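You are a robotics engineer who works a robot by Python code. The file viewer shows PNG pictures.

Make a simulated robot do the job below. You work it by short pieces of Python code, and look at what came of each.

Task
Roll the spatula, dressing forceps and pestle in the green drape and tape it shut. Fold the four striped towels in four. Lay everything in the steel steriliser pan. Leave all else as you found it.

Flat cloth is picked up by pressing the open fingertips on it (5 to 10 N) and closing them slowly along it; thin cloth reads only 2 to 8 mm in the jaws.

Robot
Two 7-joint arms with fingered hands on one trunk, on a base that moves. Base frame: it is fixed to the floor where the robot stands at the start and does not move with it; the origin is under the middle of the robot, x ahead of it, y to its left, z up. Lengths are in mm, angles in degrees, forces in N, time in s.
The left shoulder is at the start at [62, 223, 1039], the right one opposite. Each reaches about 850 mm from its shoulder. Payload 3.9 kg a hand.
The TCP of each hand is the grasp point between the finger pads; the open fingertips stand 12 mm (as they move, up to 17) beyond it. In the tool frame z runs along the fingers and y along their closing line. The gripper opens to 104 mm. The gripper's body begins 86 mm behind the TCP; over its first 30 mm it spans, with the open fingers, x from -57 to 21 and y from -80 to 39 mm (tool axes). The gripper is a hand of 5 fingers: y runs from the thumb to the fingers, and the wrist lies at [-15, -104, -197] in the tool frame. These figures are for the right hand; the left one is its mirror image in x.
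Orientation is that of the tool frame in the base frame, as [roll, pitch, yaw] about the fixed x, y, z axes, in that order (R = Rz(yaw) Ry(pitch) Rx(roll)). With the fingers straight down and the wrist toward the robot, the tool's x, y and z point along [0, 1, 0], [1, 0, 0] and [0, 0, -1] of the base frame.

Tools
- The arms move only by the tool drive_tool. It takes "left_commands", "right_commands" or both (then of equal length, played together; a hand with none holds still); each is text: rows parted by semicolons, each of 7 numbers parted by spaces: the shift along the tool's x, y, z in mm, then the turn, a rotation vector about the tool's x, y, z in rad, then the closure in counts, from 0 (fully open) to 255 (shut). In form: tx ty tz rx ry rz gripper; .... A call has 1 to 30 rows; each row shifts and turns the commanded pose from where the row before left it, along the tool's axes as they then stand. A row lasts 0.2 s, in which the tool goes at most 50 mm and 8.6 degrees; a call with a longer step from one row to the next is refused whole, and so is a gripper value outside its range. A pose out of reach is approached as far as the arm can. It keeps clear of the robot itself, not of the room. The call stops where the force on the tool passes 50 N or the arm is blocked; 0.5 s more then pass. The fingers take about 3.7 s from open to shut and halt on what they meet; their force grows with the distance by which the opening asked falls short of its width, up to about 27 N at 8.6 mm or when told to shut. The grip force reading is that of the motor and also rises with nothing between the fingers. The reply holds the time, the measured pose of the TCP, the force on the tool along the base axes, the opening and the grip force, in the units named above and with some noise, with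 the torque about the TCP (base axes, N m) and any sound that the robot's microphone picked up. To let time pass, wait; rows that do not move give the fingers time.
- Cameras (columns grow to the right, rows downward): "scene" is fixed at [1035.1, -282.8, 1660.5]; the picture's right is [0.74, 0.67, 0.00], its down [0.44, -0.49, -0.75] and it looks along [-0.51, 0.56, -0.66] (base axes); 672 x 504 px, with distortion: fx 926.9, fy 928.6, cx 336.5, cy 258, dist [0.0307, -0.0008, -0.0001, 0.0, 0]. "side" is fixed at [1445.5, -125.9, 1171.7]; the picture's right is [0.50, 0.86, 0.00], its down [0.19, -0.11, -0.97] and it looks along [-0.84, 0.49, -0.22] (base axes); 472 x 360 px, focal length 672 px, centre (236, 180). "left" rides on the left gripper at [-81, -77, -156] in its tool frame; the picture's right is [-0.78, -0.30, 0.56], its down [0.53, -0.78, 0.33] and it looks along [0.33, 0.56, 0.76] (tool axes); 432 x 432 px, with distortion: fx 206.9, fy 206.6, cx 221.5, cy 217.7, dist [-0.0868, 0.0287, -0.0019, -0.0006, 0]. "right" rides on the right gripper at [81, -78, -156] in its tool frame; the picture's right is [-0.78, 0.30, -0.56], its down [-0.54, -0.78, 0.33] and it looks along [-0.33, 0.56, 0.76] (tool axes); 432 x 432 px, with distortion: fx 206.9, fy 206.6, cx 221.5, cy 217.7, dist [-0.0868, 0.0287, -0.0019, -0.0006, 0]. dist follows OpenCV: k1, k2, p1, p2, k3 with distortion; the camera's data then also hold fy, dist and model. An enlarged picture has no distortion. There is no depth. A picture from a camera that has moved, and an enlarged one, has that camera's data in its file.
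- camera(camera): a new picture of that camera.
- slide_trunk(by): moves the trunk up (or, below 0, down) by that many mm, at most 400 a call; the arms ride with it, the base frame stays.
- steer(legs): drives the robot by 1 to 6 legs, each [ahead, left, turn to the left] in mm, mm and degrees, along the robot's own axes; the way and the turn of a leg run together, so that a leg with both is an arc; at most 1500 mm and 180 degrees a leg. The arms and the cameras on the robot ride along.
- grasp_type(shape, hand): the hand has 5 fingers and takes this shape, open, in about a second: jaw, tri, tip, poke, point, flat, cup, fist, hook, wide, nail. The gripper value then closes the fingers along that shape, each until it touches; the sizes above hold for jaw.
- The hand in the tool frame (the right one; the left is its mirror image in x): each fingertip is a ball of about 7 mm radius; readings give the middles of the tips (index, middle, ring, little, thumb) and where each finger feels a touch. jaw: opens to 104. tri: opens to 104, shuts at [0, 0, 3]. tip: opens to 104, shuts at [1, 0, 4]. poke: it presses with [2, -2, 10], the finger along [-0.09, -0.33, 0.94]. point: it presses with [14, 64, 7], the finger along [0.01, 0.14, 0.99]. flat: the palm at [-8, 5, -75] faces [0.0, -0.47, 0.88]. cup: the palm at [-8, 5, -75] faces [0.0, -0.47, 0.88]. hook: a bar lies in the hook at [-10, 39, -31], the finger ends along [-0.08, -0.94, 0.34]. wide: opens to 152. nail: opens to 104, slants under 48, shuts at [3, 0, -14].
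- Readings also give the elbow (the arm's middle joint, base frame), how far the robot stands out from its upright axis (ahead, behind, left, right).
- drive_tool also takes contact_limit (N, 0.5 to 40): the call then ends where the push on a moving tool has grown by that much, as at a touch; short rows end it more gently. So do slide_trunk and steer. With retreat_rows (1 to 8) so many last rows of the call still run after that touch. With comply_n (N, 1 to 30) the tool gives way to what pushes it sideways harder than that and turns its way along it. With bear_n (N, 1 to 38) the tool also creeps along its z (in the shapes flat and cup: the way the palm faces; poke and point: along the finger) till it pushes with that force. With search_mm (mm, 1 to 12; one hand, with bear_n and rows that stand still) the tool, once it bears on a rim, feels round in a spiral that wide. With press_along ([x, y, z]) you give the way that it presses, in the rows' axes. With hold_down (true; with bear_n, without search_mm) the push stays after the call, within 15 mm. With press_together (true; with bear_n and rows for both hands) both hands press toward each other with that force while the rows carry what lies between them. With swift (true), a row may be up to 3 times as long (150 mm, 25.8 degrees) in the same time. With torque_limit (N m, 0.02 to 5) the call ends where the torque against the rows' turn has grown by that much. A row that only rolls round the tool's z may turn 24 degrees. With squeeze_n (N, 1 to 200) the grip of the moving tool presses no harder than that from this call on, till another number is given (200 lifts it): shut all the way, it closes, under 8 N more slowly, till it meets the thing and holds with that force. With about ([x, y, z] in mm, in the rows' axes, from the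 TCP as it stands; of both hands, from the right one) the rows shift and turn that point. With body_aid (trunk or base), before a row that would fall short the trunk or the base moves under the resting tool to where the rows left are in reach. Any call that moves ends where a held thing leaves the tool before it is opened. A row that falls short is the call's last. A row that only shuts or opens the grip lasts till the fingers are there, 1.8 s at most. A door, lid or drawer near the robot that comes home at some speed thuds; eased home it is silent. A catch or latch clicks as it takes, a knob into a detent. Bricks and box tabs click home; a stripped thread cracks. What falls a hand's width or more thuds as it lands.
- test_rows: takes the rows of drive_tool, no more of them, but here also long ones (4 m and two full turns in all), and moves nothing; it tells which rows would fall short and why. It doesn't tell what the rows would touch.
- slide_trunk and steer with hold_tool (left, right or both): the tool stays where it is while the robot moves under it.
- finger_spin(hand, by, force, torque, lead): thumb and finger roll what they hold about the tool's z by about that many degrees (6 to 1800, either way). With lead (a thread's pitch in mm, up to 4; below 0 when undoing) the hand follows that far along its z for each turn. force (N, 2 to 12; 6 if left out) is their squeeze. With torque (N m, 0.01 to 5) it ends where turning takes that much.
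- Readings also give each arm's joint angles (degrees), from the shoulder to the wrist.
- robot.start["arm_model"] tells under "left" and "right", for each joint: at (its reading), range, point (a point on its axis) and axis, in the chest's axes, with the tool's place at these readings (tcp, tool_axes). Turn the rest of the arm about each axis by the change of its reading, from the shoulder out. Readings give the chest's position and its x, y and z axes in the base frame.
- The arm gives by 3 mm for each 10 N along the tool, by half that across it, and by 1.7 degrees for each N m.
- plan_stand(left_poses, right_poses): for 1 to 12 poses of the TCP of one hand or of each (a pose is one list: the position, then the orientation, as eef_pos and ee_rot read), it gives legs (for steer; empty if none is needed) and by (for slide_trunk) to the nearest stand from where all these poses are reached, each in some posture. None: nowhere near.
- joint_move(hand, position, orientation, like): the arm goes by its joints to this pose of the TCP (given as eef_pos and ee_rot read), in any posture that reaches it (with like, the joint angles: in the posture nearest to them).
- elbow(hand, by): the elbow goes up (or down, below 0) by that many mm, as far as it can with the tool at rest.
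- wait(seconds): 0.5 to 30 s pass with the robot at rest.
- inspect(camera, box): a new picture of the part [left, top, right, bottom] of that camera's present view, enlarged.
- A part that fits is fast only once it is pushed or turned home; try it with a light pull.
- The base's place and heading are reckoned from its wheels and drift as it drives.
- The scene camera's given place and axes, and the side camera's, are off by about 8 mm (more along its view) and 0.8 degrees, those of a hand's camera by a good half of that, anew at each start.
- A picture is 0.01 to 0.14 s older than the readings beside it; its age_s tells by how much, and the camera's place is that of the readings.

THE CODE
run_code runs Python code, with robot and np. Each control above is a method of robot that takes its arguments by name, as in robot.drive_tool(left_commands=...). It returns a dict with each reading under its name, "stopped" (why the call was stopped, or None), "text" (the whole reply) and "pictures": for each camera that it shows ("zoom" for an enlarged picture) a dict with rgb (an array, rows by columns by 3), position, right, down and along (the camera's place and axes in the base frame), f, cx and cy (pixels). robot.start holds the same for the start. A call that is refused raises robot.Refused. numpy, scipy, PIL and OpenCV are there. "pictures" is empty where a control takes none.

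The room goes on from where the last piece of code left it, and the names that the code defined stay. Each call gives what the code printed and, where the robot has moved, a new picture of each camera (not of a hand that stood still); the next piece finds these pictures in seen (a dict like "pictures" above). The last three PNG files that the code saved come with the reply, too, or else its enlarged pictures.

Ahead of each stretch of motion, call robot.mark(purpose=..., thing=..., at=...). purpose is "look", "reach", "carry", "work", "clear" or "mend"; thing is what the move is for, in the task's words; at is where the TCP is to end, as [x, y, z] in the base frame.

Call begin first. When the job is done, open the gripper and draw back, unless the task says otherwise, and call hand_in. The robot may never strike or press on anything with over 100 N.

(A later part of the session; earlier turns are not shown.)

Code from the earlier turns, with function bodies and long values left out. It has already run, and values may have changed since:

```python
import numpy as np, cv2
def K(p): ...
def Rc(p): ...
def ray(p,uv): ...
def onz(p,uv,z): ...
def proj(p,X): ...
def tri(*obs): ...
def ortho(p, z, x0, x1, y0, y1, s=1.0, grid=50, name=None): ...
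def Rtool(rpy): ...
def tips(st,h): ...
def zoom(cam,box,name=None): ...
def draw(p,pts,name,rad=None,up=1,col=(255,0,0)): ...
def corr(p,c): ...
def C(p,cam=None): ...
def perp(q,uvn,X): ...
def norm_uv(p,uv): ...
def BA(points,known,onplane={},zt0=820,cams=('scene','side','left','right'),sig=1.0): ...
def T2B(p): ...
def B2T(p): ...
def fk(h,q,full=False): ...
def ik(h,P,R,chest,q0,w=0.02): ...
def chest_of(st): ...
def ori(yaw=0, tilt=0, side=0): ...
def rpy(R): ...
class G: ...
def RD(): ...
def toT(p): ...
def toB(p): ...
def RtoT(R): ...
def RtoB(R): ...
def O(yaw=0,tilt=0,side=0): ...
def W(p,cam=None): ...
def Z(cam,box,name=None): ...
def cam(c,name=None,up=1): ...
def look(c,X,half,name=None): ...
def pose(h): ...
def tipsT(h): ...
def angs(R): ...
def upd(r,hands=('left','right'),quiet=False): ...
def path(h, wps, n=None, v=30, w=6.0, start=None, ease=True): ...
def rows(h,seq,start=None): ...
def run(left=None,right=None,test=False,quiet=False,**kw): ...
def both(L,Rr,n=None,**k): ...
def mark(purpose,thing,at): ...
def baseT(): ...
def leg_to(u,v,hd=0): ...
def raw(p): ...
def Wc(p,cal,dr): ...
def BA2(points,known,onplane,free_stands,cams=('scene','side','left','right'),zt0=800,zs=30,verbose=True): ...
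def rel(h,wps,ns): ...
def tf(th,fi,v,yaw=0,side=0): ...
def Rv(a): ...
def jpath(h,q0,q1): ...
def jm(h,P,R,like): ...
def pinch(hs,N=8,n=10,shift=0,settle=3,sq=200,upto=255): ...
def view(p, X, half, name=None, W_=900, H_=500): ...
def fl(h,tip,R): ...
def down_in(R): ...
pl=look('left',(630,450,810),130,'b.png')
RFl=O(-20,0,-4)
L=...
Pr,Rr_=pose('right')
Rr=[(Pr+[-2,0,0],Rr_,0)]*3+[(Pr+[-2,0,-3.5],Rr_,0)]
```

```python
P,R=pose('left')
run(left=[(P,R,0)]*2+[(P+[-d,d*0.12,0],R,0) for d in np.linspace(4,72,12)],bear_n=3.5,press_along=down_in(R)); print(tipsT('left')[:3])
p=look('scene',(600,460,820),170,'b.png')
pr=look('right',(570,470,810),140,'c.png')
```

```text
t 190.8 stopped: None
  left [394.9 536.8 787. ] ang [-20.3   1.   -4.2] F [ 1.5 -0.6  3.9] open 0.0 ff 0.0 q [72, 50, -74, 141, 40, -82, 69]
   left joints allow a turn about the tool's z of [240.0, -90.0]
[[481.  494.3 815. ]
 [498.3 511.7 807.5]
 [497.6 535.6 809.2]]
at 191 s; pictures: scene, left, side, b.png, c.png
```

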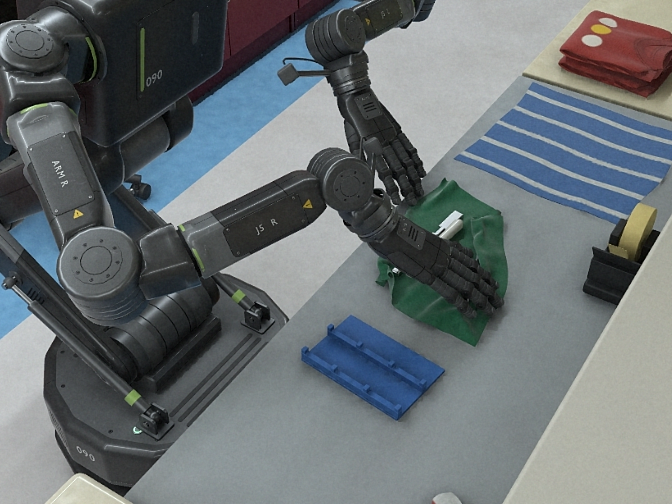

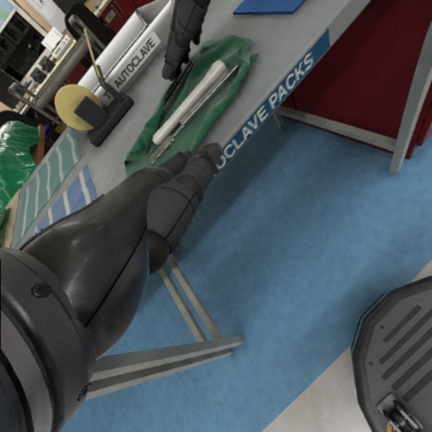

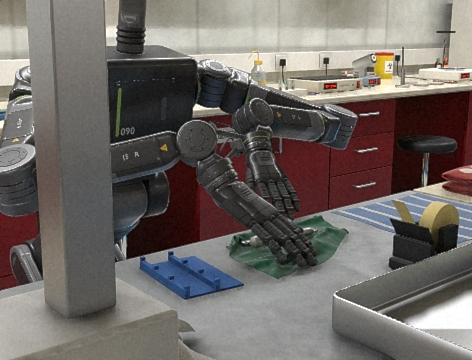

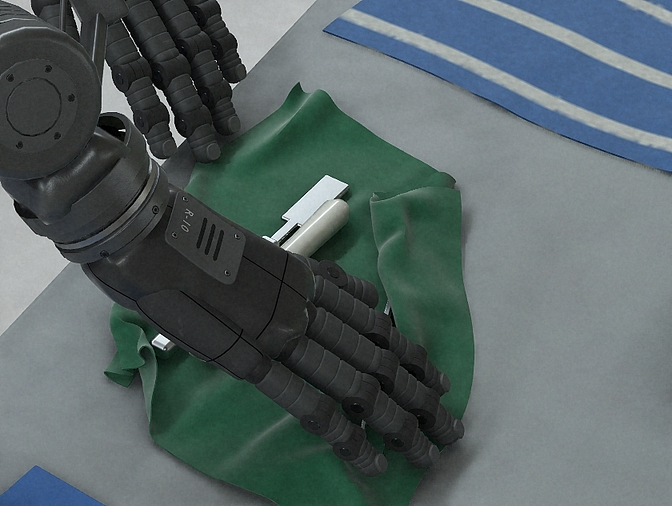

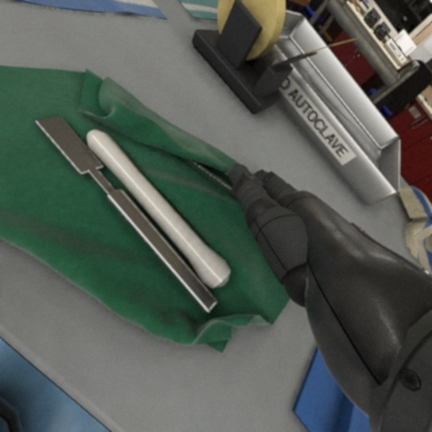

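```python
pc=look('scene',(600,440,810),190); ortho(pc,806,460,740,270,600,3.2,20,'a.png')
ortho(look('right',(570,450,810),170),806,460,740,270,600,3.2,20,'b.png')
p=look('scene',(640,530,810),60,'c.png')
```

```text
at 191 s; pictures: a.png, b.png, c.png
```

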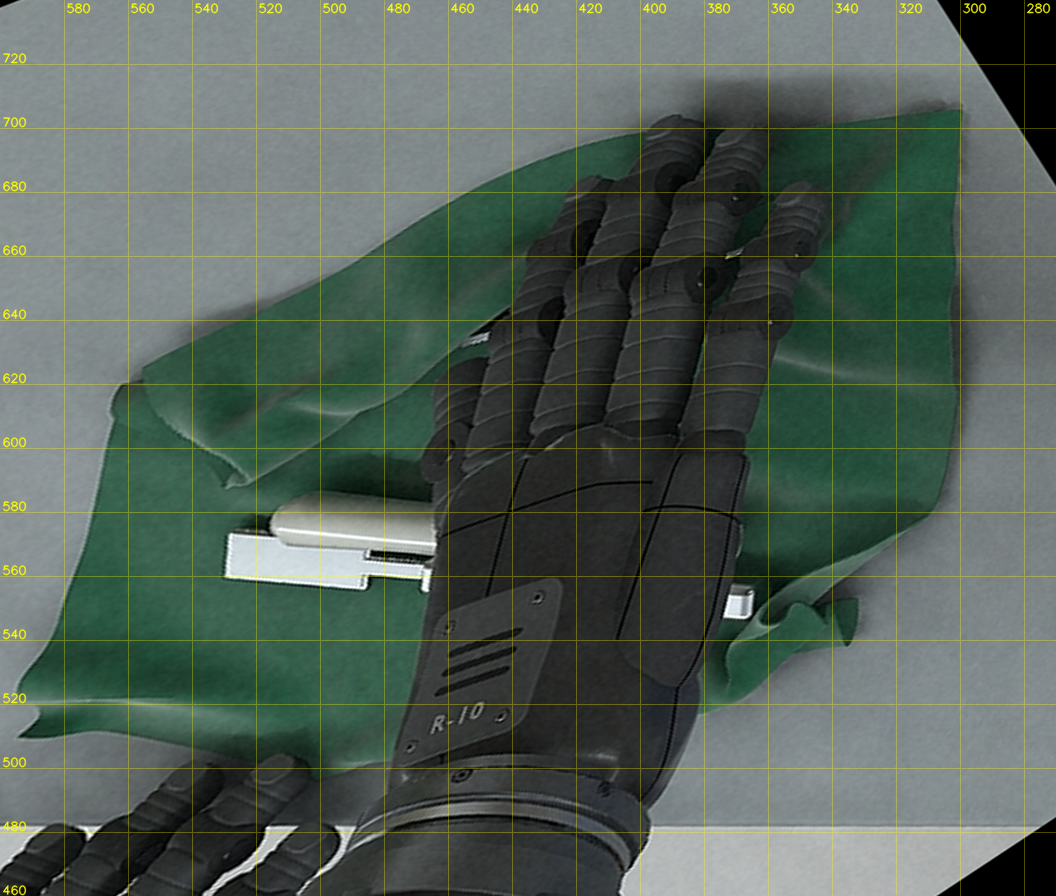

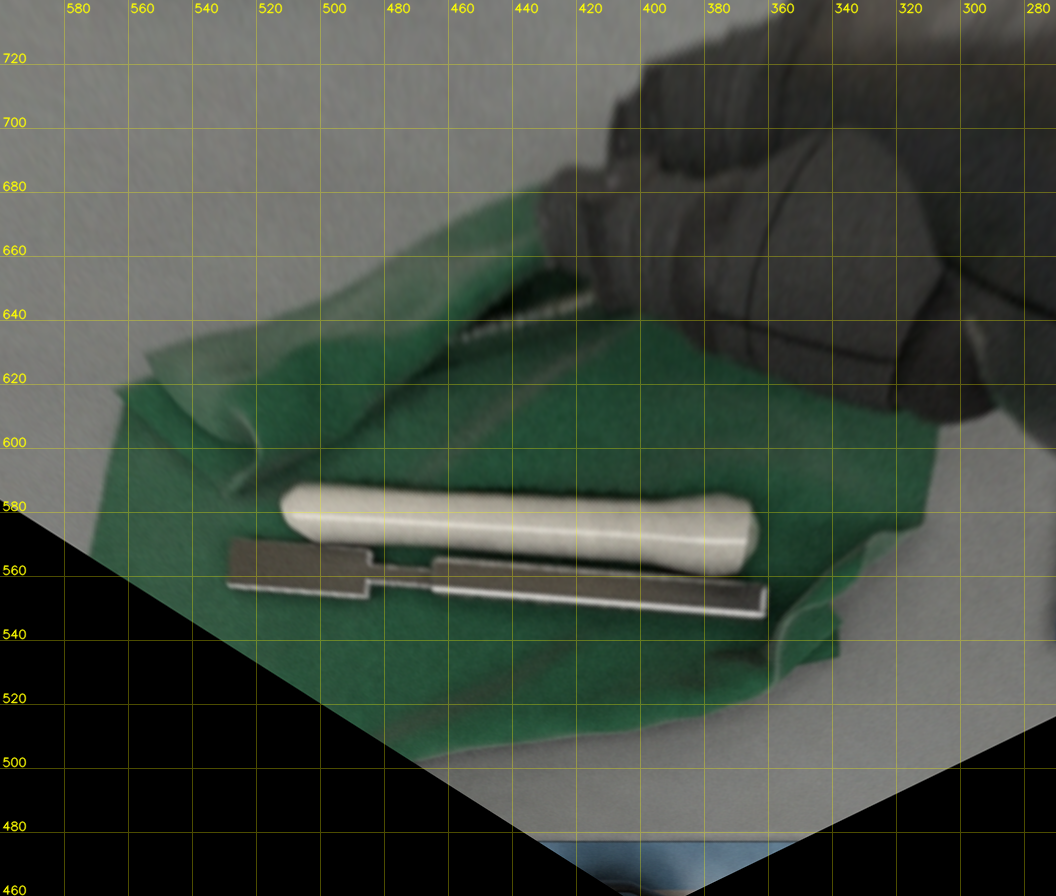

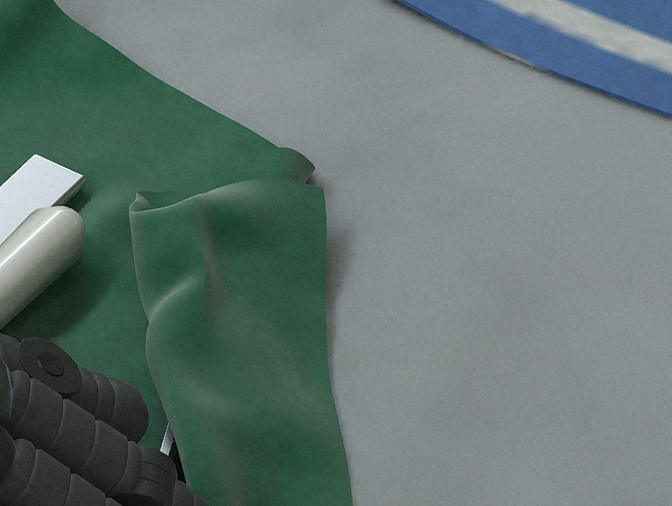

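```python
RFl=O(-25,0,-4); RFr=O(48,0,4)
Rr=path('right',[fl('right',(695,392,835),O(20,0,4)),fl('right',(650,490,852),O(40,0,4)),fl('right',(621,540,835),RFr),fl('right',(620,541,812),RFr)],n=13)
L=path('left',[fl('left',(500,514,818),O(-21,0,-4)),fl('left',(513,530,818),RFl),fl('left',(514,531,805),RFl)],n=13)
run(left=L,right=Rr)
P,R=pose('right')
run(right=[(P,R,0)]*5,bear_n=3.5,press_along=down_in(R),quiet=True)
P,R=pose('right')
run(right=[(P+[d,d*0.1,0],R,0) for d in np.linspace(3,84,14)],bear_n=3.5,press_along=down_in(R)); print(tipsT('right')[:3],tipsT('left')[:3])
p=look('scene',(610,460,820),180,'b.png')
pr=look('left',(600,450,810),160,'c.png')
```

```text
t 193.9 stopped: None
  left [412.8 565.2 786.5] ang [-24.7  -0.1  -4.1] F [ 0.6 -0.3  3.4] open 0.0 ff 0.2 q [72, 56, -71, 138, 47, -73, 58]
  right [540.5 470.5 791.8] ang [47.7 -0.7  4.2] F [ 0.2 -0.1  0.3] open 96.0 ff 0.1 q [78, 22, -68, 95, 61, -68, 21]
   left joints allow a turn about the tool's z of [230.0, -100.0]
   right joints allow a turn about the tool's z of [160.0, -110.0]
t 198.5 stopped: None
  right [624.  479.1 789.2] ang [47.9 -0.1  4.2] F [-0.7 -0.1  3.2] open 96.0 ff 0.2 q [81, 13, -66, 71, 67, -64, 5]
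   right joints allow a turn about the tool's z of [110.0, -50.0]
[[680.9 556.9 815.1]
 [703.4 549.8 808. ]
 [714.9 527.4 810.2]] [[495.9 516.1 815. ]
 [513.3 531.5 806.9]
 [515.7 555.9 809.9]]
at 198 s; pictures: scene, right, left, side, b.png, c.png
```

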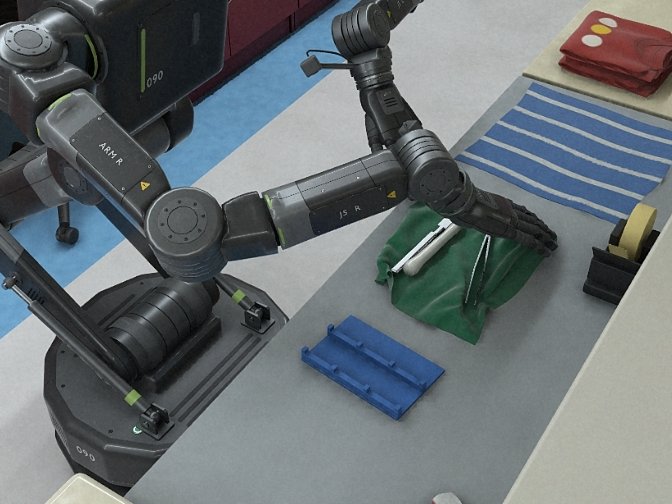

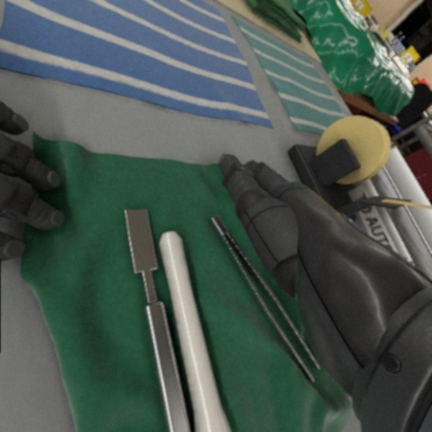

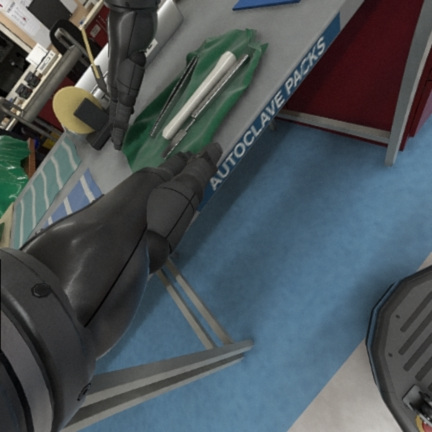

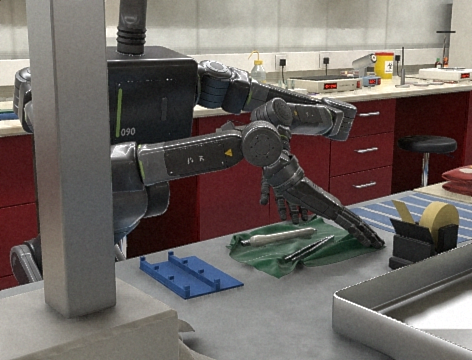

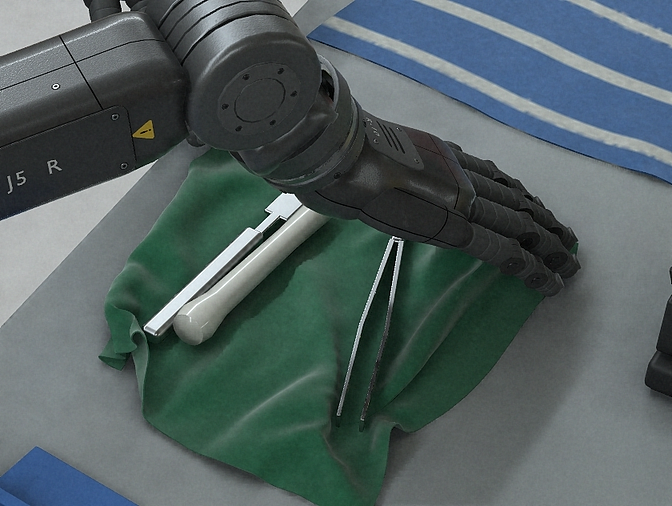

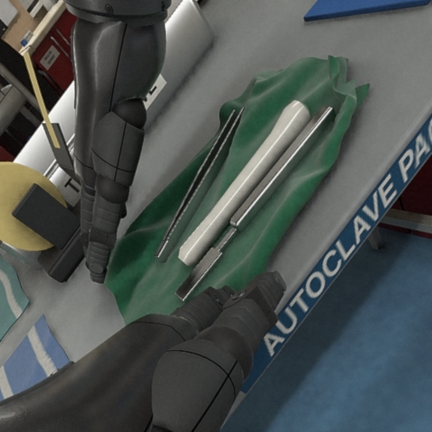

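```python
RFr=O(15,0,4)
Rr=path('right',[fl('right',(698,545,835),O(46,0,4)),fl('right',(620,440,860),O(30,0,4)),fl('right',(540,345,838),RFr)],n=11)
run(right=Rr)
pc=look('scene',(600,440,810),200); ortho(pc,804,460,740,270,600,3.2,20,'a.png')
p=look('scene',(540,345,810),60,'c.png')
p=look('left',(540,360,810),80,'b.png')
```

```text
t 201.8 stopped: None
  right [434.7 329.1 821.3] ang [15.1 -0.6  3.9] F [ 0.1 -0.1  0.3] open 0.0 ff 0.1 q [72, 46, -63, 134, 48, -88, 63]
   right joints allow a turn about the tool's z of [100.0, -230.0]
at 202 s; pictures: scene, right, side, a.png, c.png, b.png
```

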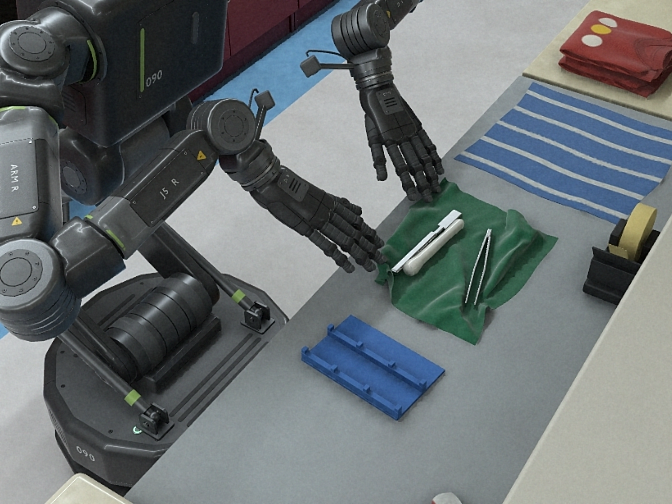

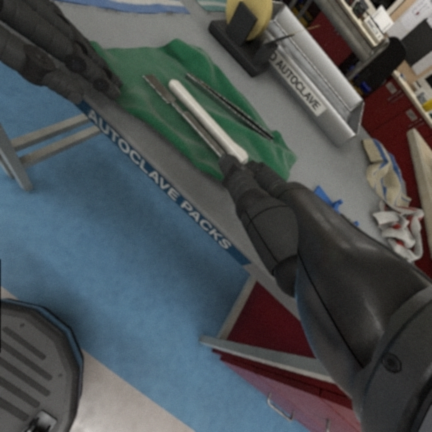

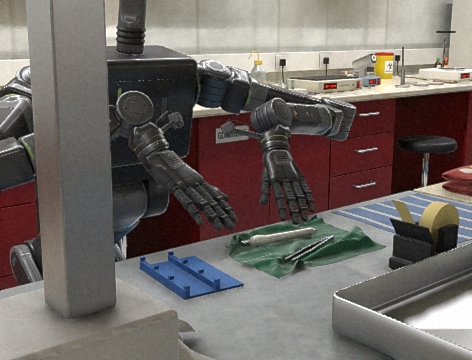

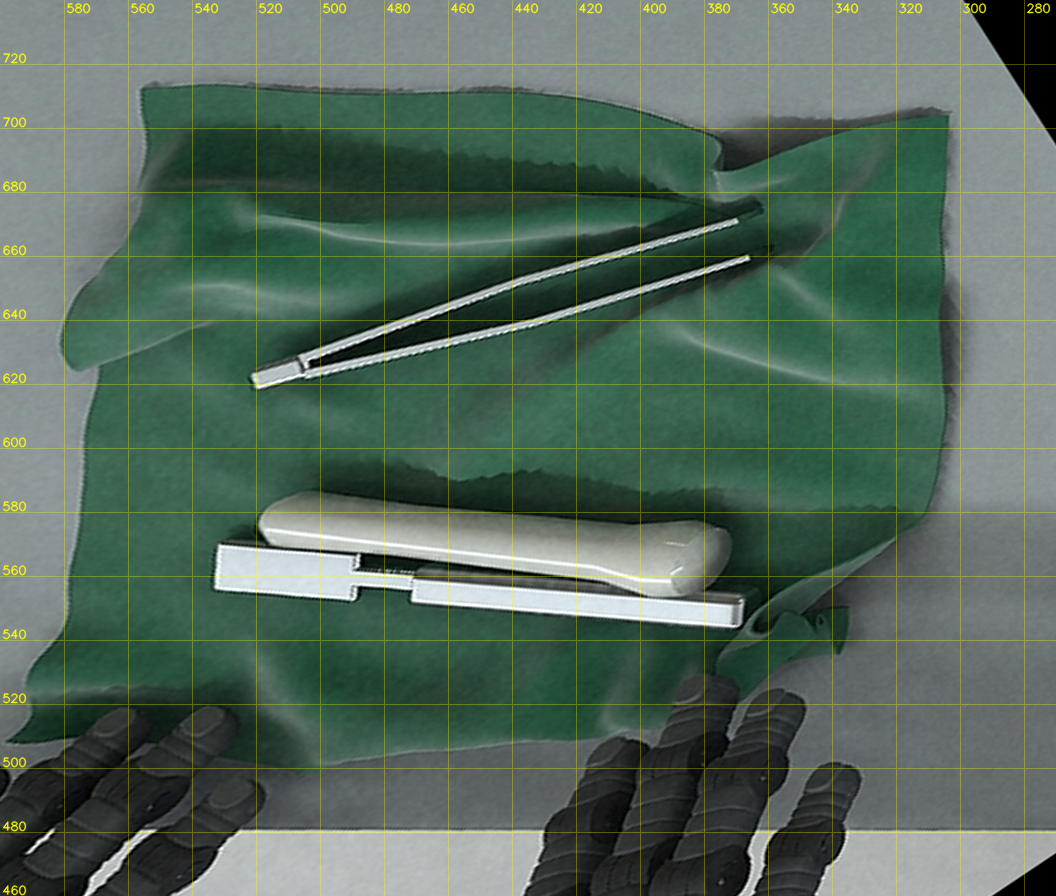

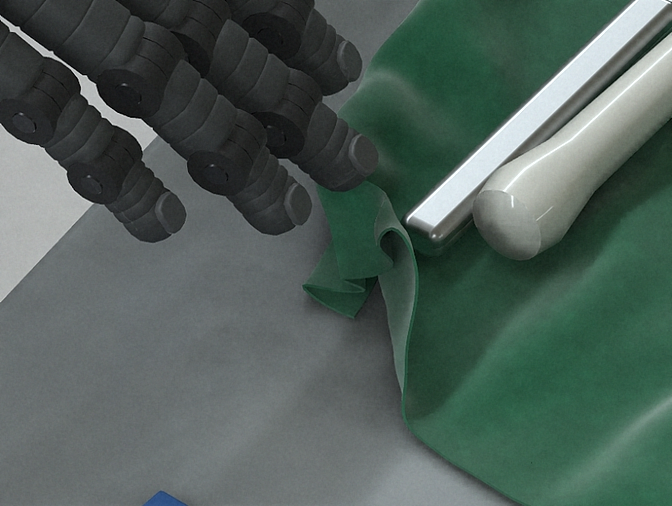

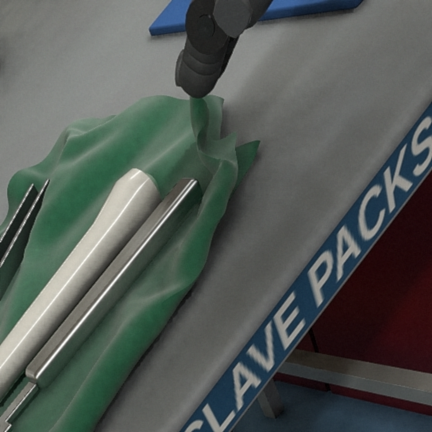

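```python
RFr=O(10,0,4)
run(right=path('right',[fl('right',(544,337,825),RFr),fl('right',(544,338,810),RFr)],n=5),quiet=True)
P,R=pose('right')
run(right=[(P,R,0)]*5,bear_n=3.5,press_along=down_in(R),quiet=True)
P,R=pose('right');Pl,Rl=pose('left')
ds=np.linspace(0.06,1,11)
run(right=[(P+d*np.array([-53,-16,0]),R,0) for d in ds],left=[(Pl+d*np.array([-21,0,0]),Rl,0) for d in ds],bear_n=3.5,press_along=[0,0,1]); print(tipsT('right')[:3],tipsT('left')[:3])
pc=look('scene',(600,440,810),200); ortho(pc,804,440,740,270,600,3.2,20,'a.png')
p=look('left',(510,400,805),120,'b.png')
```

```text
t 207.6 stopped: None
  left [391.6 565.2 789.8] ang [-24.6  -0.2  -4.1] F [ 1.1 -0.4  2.6] open 0.0 ff 0.0 q [71, 57, -71, 142, 46, -75, 60]
  right [387.9 317.3 787.6] ang [9.9 0.6 3.8] F [0.3 0.4 4.2] open 0.0 ff 0.0 q [65, 50, -67, 144, 36, -91, 73]
   right hand out of reach, approached as far as the arm can row 11 (row 11: joint 4 at its end (1 is at the shoulder); short by 2.0 mm and 0.0 degrees)
   left joints allow a turn about the tool's z of [230.0, -100.0]
   right joints allow a turn about the tool's z of [80.0, -250.0]
[[480.3 343.6 814.6]
 [494.4 324.4 808.1]
 [489.  299.5 810. ]] [[474.7 516.1 815.7]
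 [493.  532.4 807.9]
 [494.3 555.9 810.6]]
at 208 s; pictures: scene, right, left, side, a.png, b.png
```

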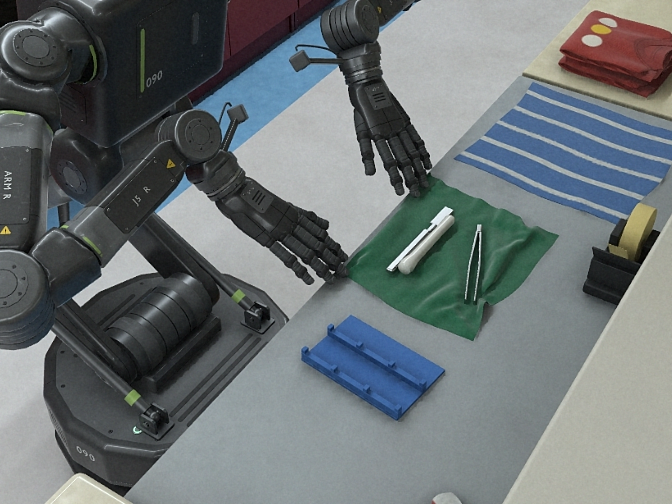

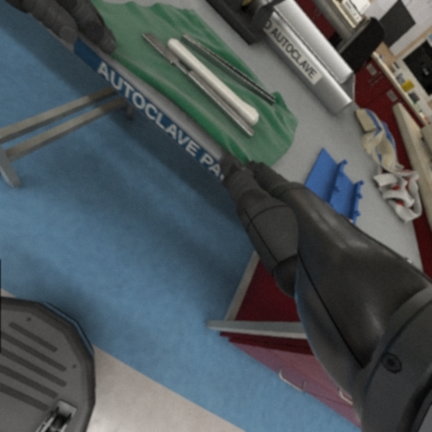

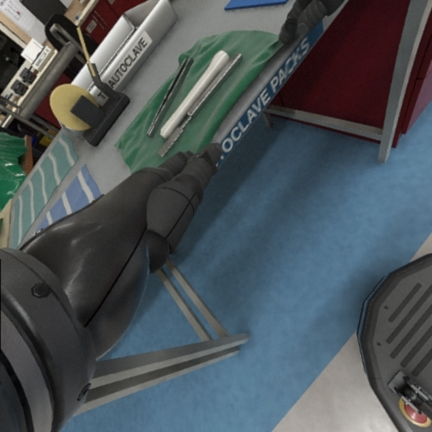

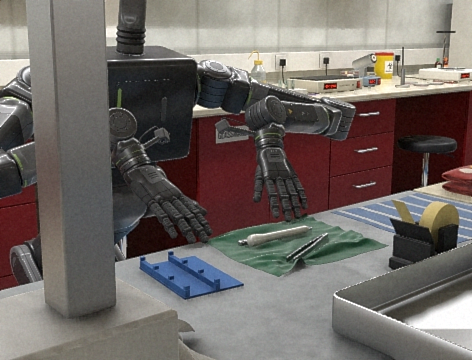

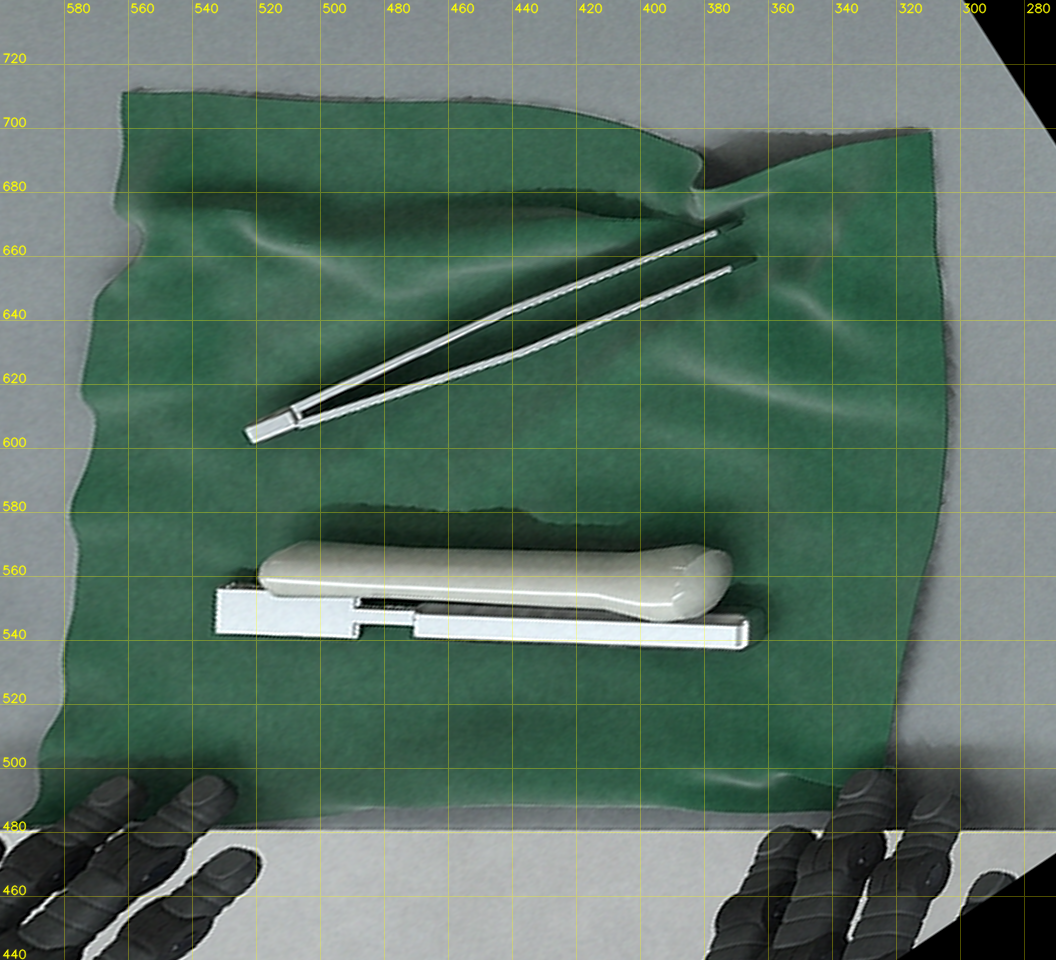

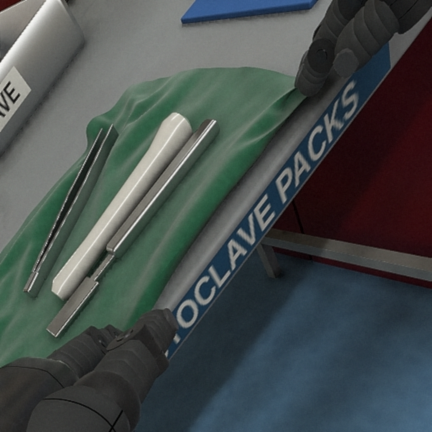

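```python
mark('mend','dressing forceps',[535,440,828])
run(**both([fl('left',(505,535,870),O(-22,-3,-4))],[fl('right',(520,335,870),O(12,-3,4)),],n=6),quiet=True)
run(right=path('right',[((480,360,885),O(16,-8),0)],n=5),left=path('left',[((440,575,880),O(-15,0),0)],n=5),quiet=True)
upd(robot.grasp_type(shape='jaw',hand='right'),quiet=True); upd(robot.grasp_type(shape='jaw',hand='left'),quiet=True)
def atf(tip,R,c=0,h='right'):   # pose that puts the middle fingertip at tip
    s=118-0.408*c; return (np.array(tip,float)-R@np.array([-11 if h=='right' else 11,s/2,4.]),R,c)
seq=path('right',[atf((655,420,860),O(20,-15)),atf((672,423,830),O(20,-15)),atf((672,424,811),O(20,-15))],n=9)
run(right=seq,quiet=True)
run(right=path('right',[atf((640,430,811),O(12,-15)),atf((594,436,811),O(0,-15))],n=12)); print(tipsT('right'))
pc=look('scene',(600,440,810),200,'a.png')
p=look('left',(570,440,805),150,'b.png'); ortho(p,808,440,740,270,600,3.2,20,'c.png')
```

```text
t 219.4 stopped: None
  right [538.2 447.2 829.6] ang [  0.1 -14.8  -0.1] F [ 0.9 -0.6  0.1] open 96.5 ff 0.0 q [85, 13, -68, 91, 53, -100, 67]
   right_touch [None, [-11.3, 52.3, 5.6], None, None, None]
   right joints allow a turn about the tool's z of [90.0, -130.0]
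[[593.9 453.3 812.5]
 [594.  435.6 810.3]
 [595.5 419.2 815. ]
 [599.8 404.2 834.1]
 [479.8 447.1 843.7]]
at 220 s; pictures: scene, right, left, side, a.png, b.png, c.png
```

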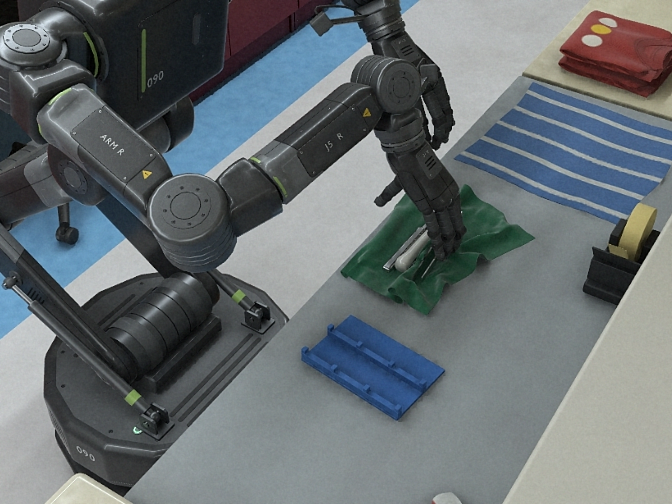

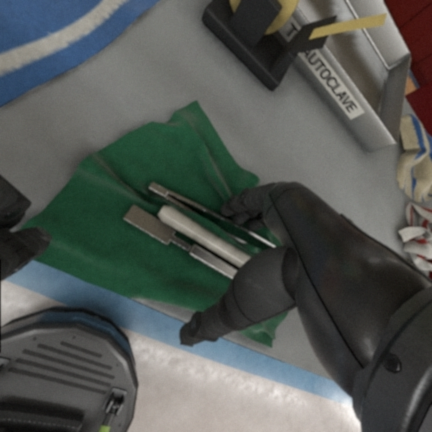

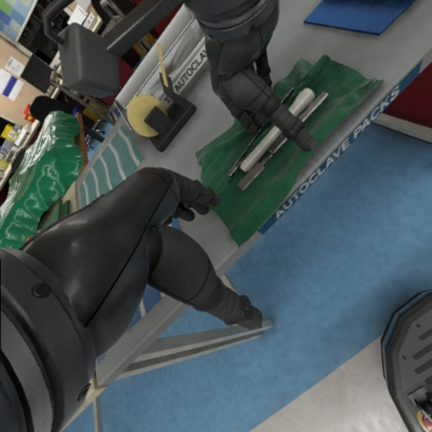

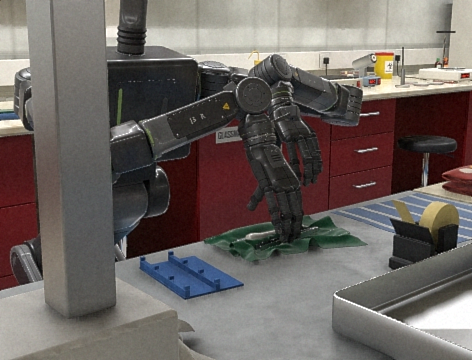

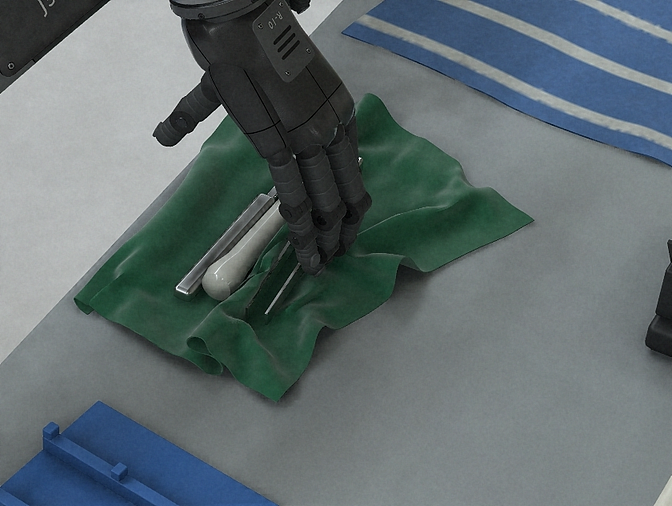

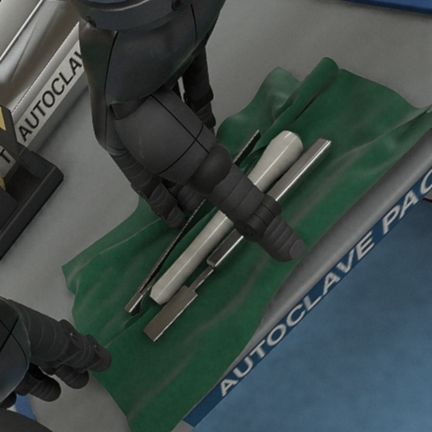

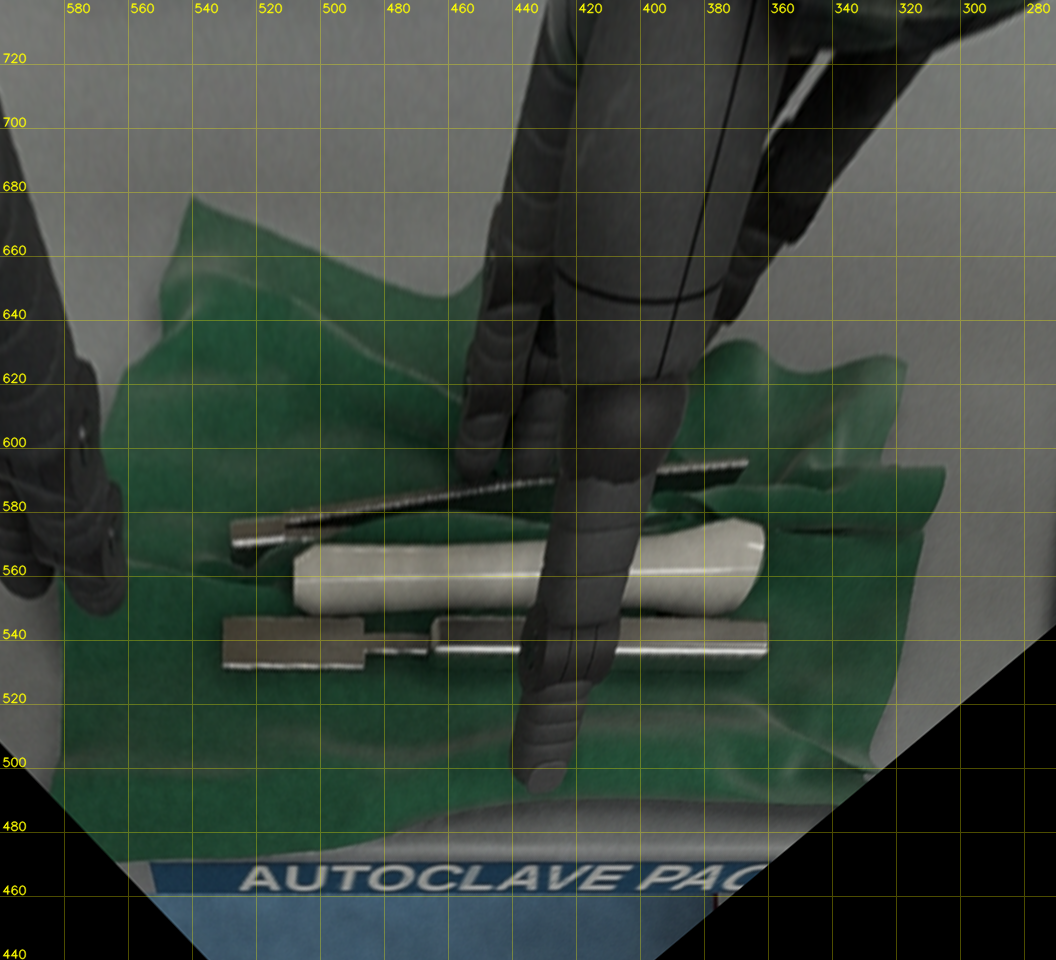

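```python
pc=look('scene',(600,420,810),140,'a.png'); ortho(pc,804,440,740,270,600,3.2,20,'b.png')
p=look('side',(600,410,810),110,'c.png')
```

```text
at 224 s; pictures: a.png, b.png, c.png
```

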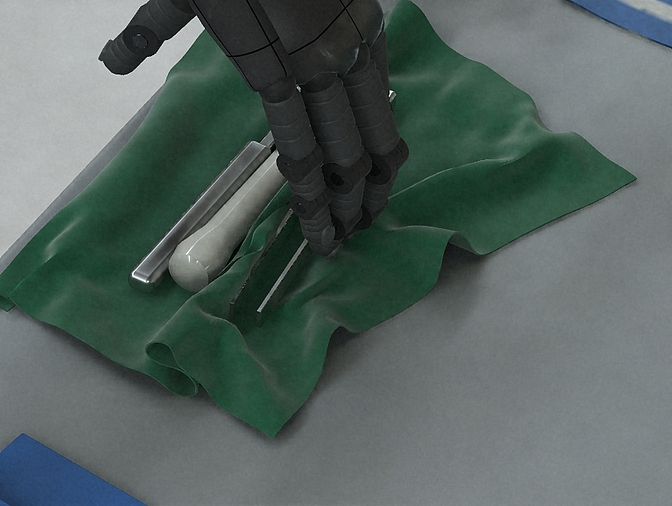

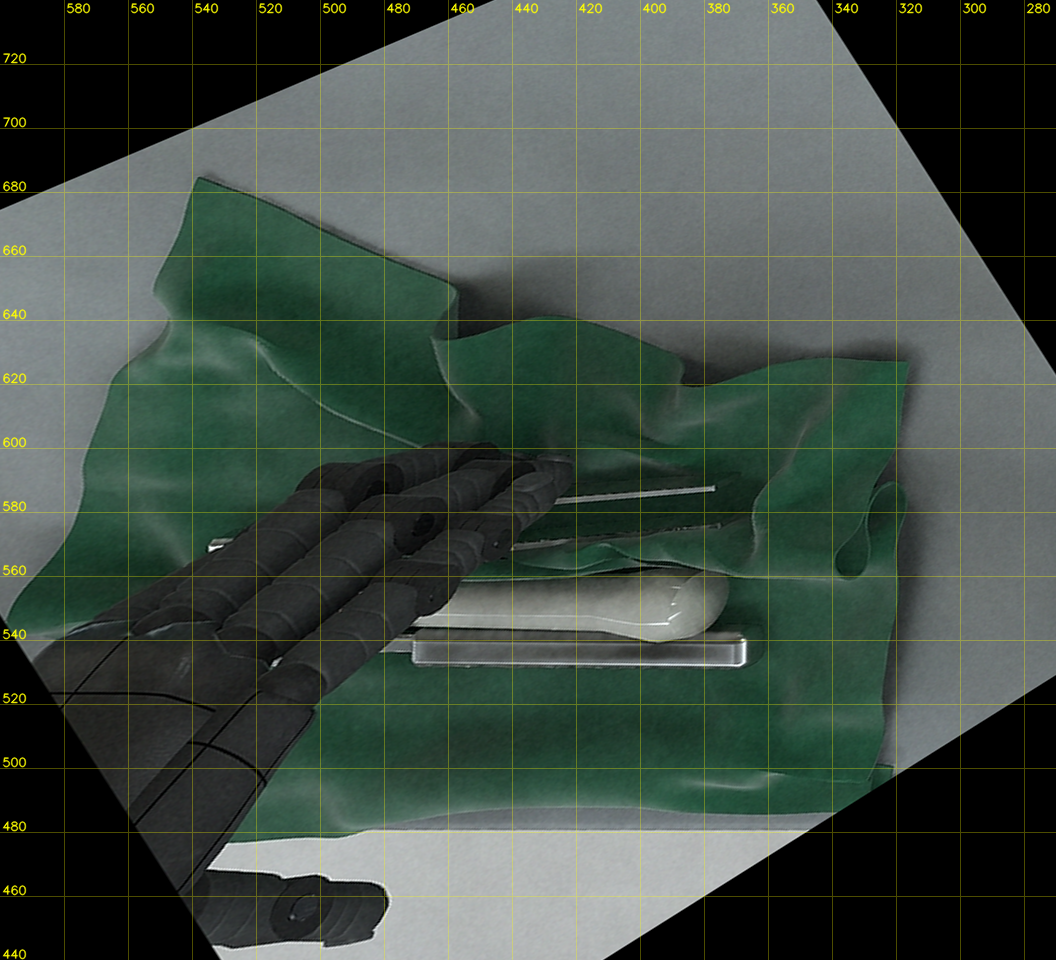

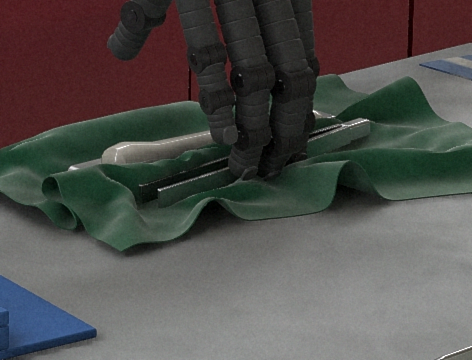

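```python
mark('mend','green drape',[645,425,814])
a=tf((596,834),(631,830),425,0); b=tf((595,813),(630,807.8),425,0)
seq=path('right',[((545,445,848),O(0,-15),20),((590,432,850),O(0,-10),130),a],n=15,ease=False)+path('right',[b],n=4,start=a)
run(right=seq); print(tipsT('right'))
seq=[tf((595,812.8),(f,807.8),425-0.08*(f-630),0) for f in np.linspace(634,697,14)]
run(right=seq); print(tipsT('right'))
pc=look('scene',(600,440,810),190,'a.png')
p=look('left',(580,440,805),160,'b.png'); ortho(p,806,440,740,270,600,3.2,20,'c.png')
```

```text
t 228.1 stopped: None
  right [612.6 424.5 814.9] ang [-0.1 -8.5  0.2] F [ 0.5 -0.7  3. ] open 22.0 ff 0.1 q [86, 14, -69, 81, 47, -89, 59]
   right joints allow a turn about the tool's z of [80.0, -100.0]
[[629.  431.  808.6]
 [629.1 413.1 808.3]
 [630.5 396.6 812.6]
 [633.8 382.2 824.2]
 [594.  425.3 814.2]]
t 231.6 stopped: None
  right [646.  420.1 815. ] ang [-0.  -2.5 -0.3] F [-0.8  0.2  5.7] open 91.0 ff 0.0 q [86, 13, -71, 77, 43, -83, 58]
   right joints allow a turn about the tool's z of [80.0, -100.0]
[[696.9 425.9 808.7]
 [701.9 409.1 808.7]
 [696.6 392.2 814. ]
 [695.4 378.  828.2]
 [594.  419.5 814.8]]
at 232 s; pictures: scene, right, side, a.png, b.png, c.png
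```

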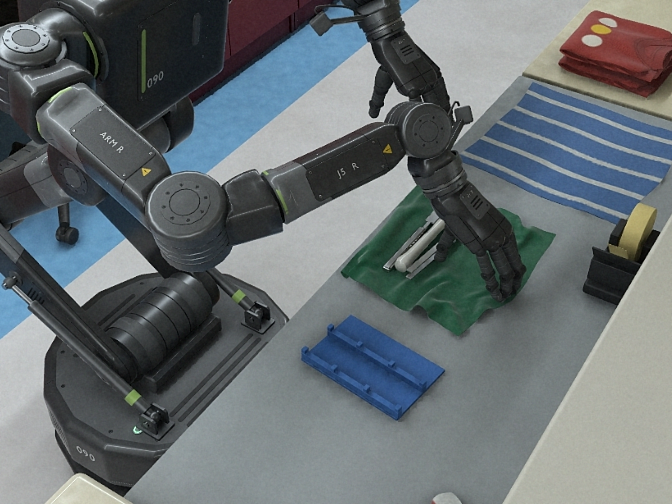

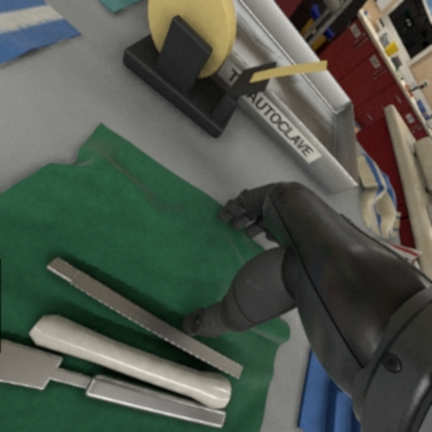

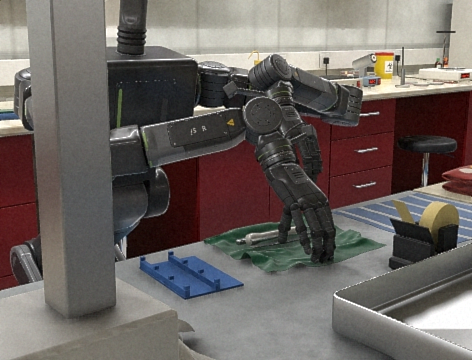

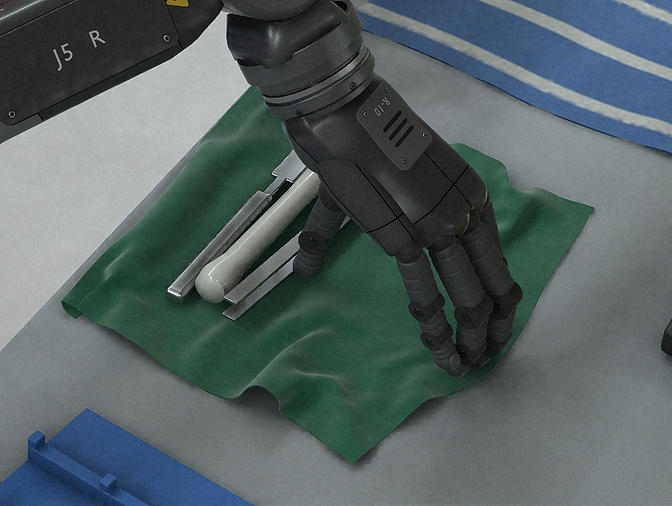

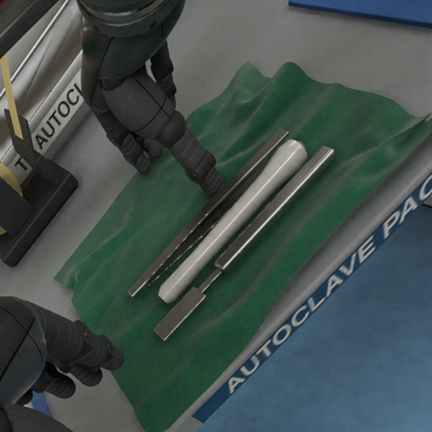

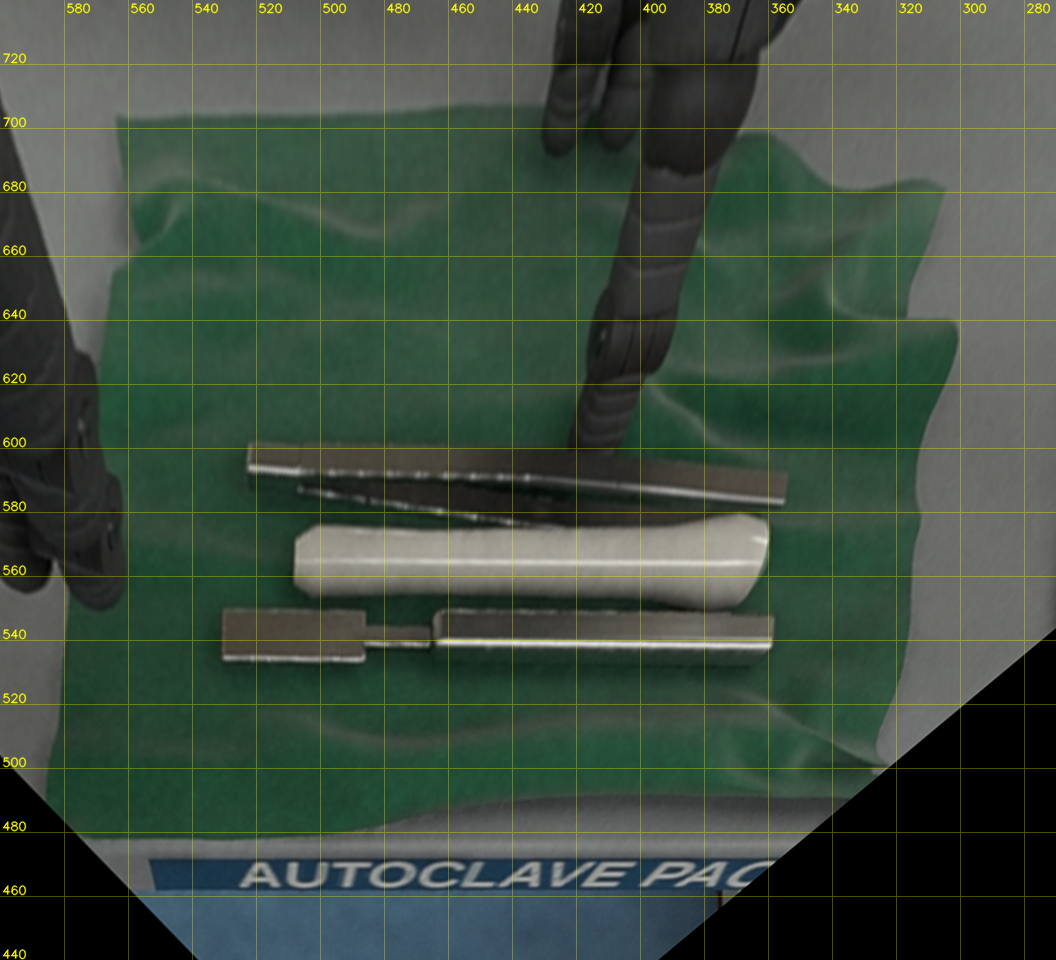

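```python
p=look('left',(490,400,805),70); view(p,(490,400,805),90,'a.png')
p=look('scene',(495,340,805),45,'b.png')
p=look('side',(495,340,805),45,'c.png')
```

```text
at 236 s; pictures: a.png, b.png, c.png
```

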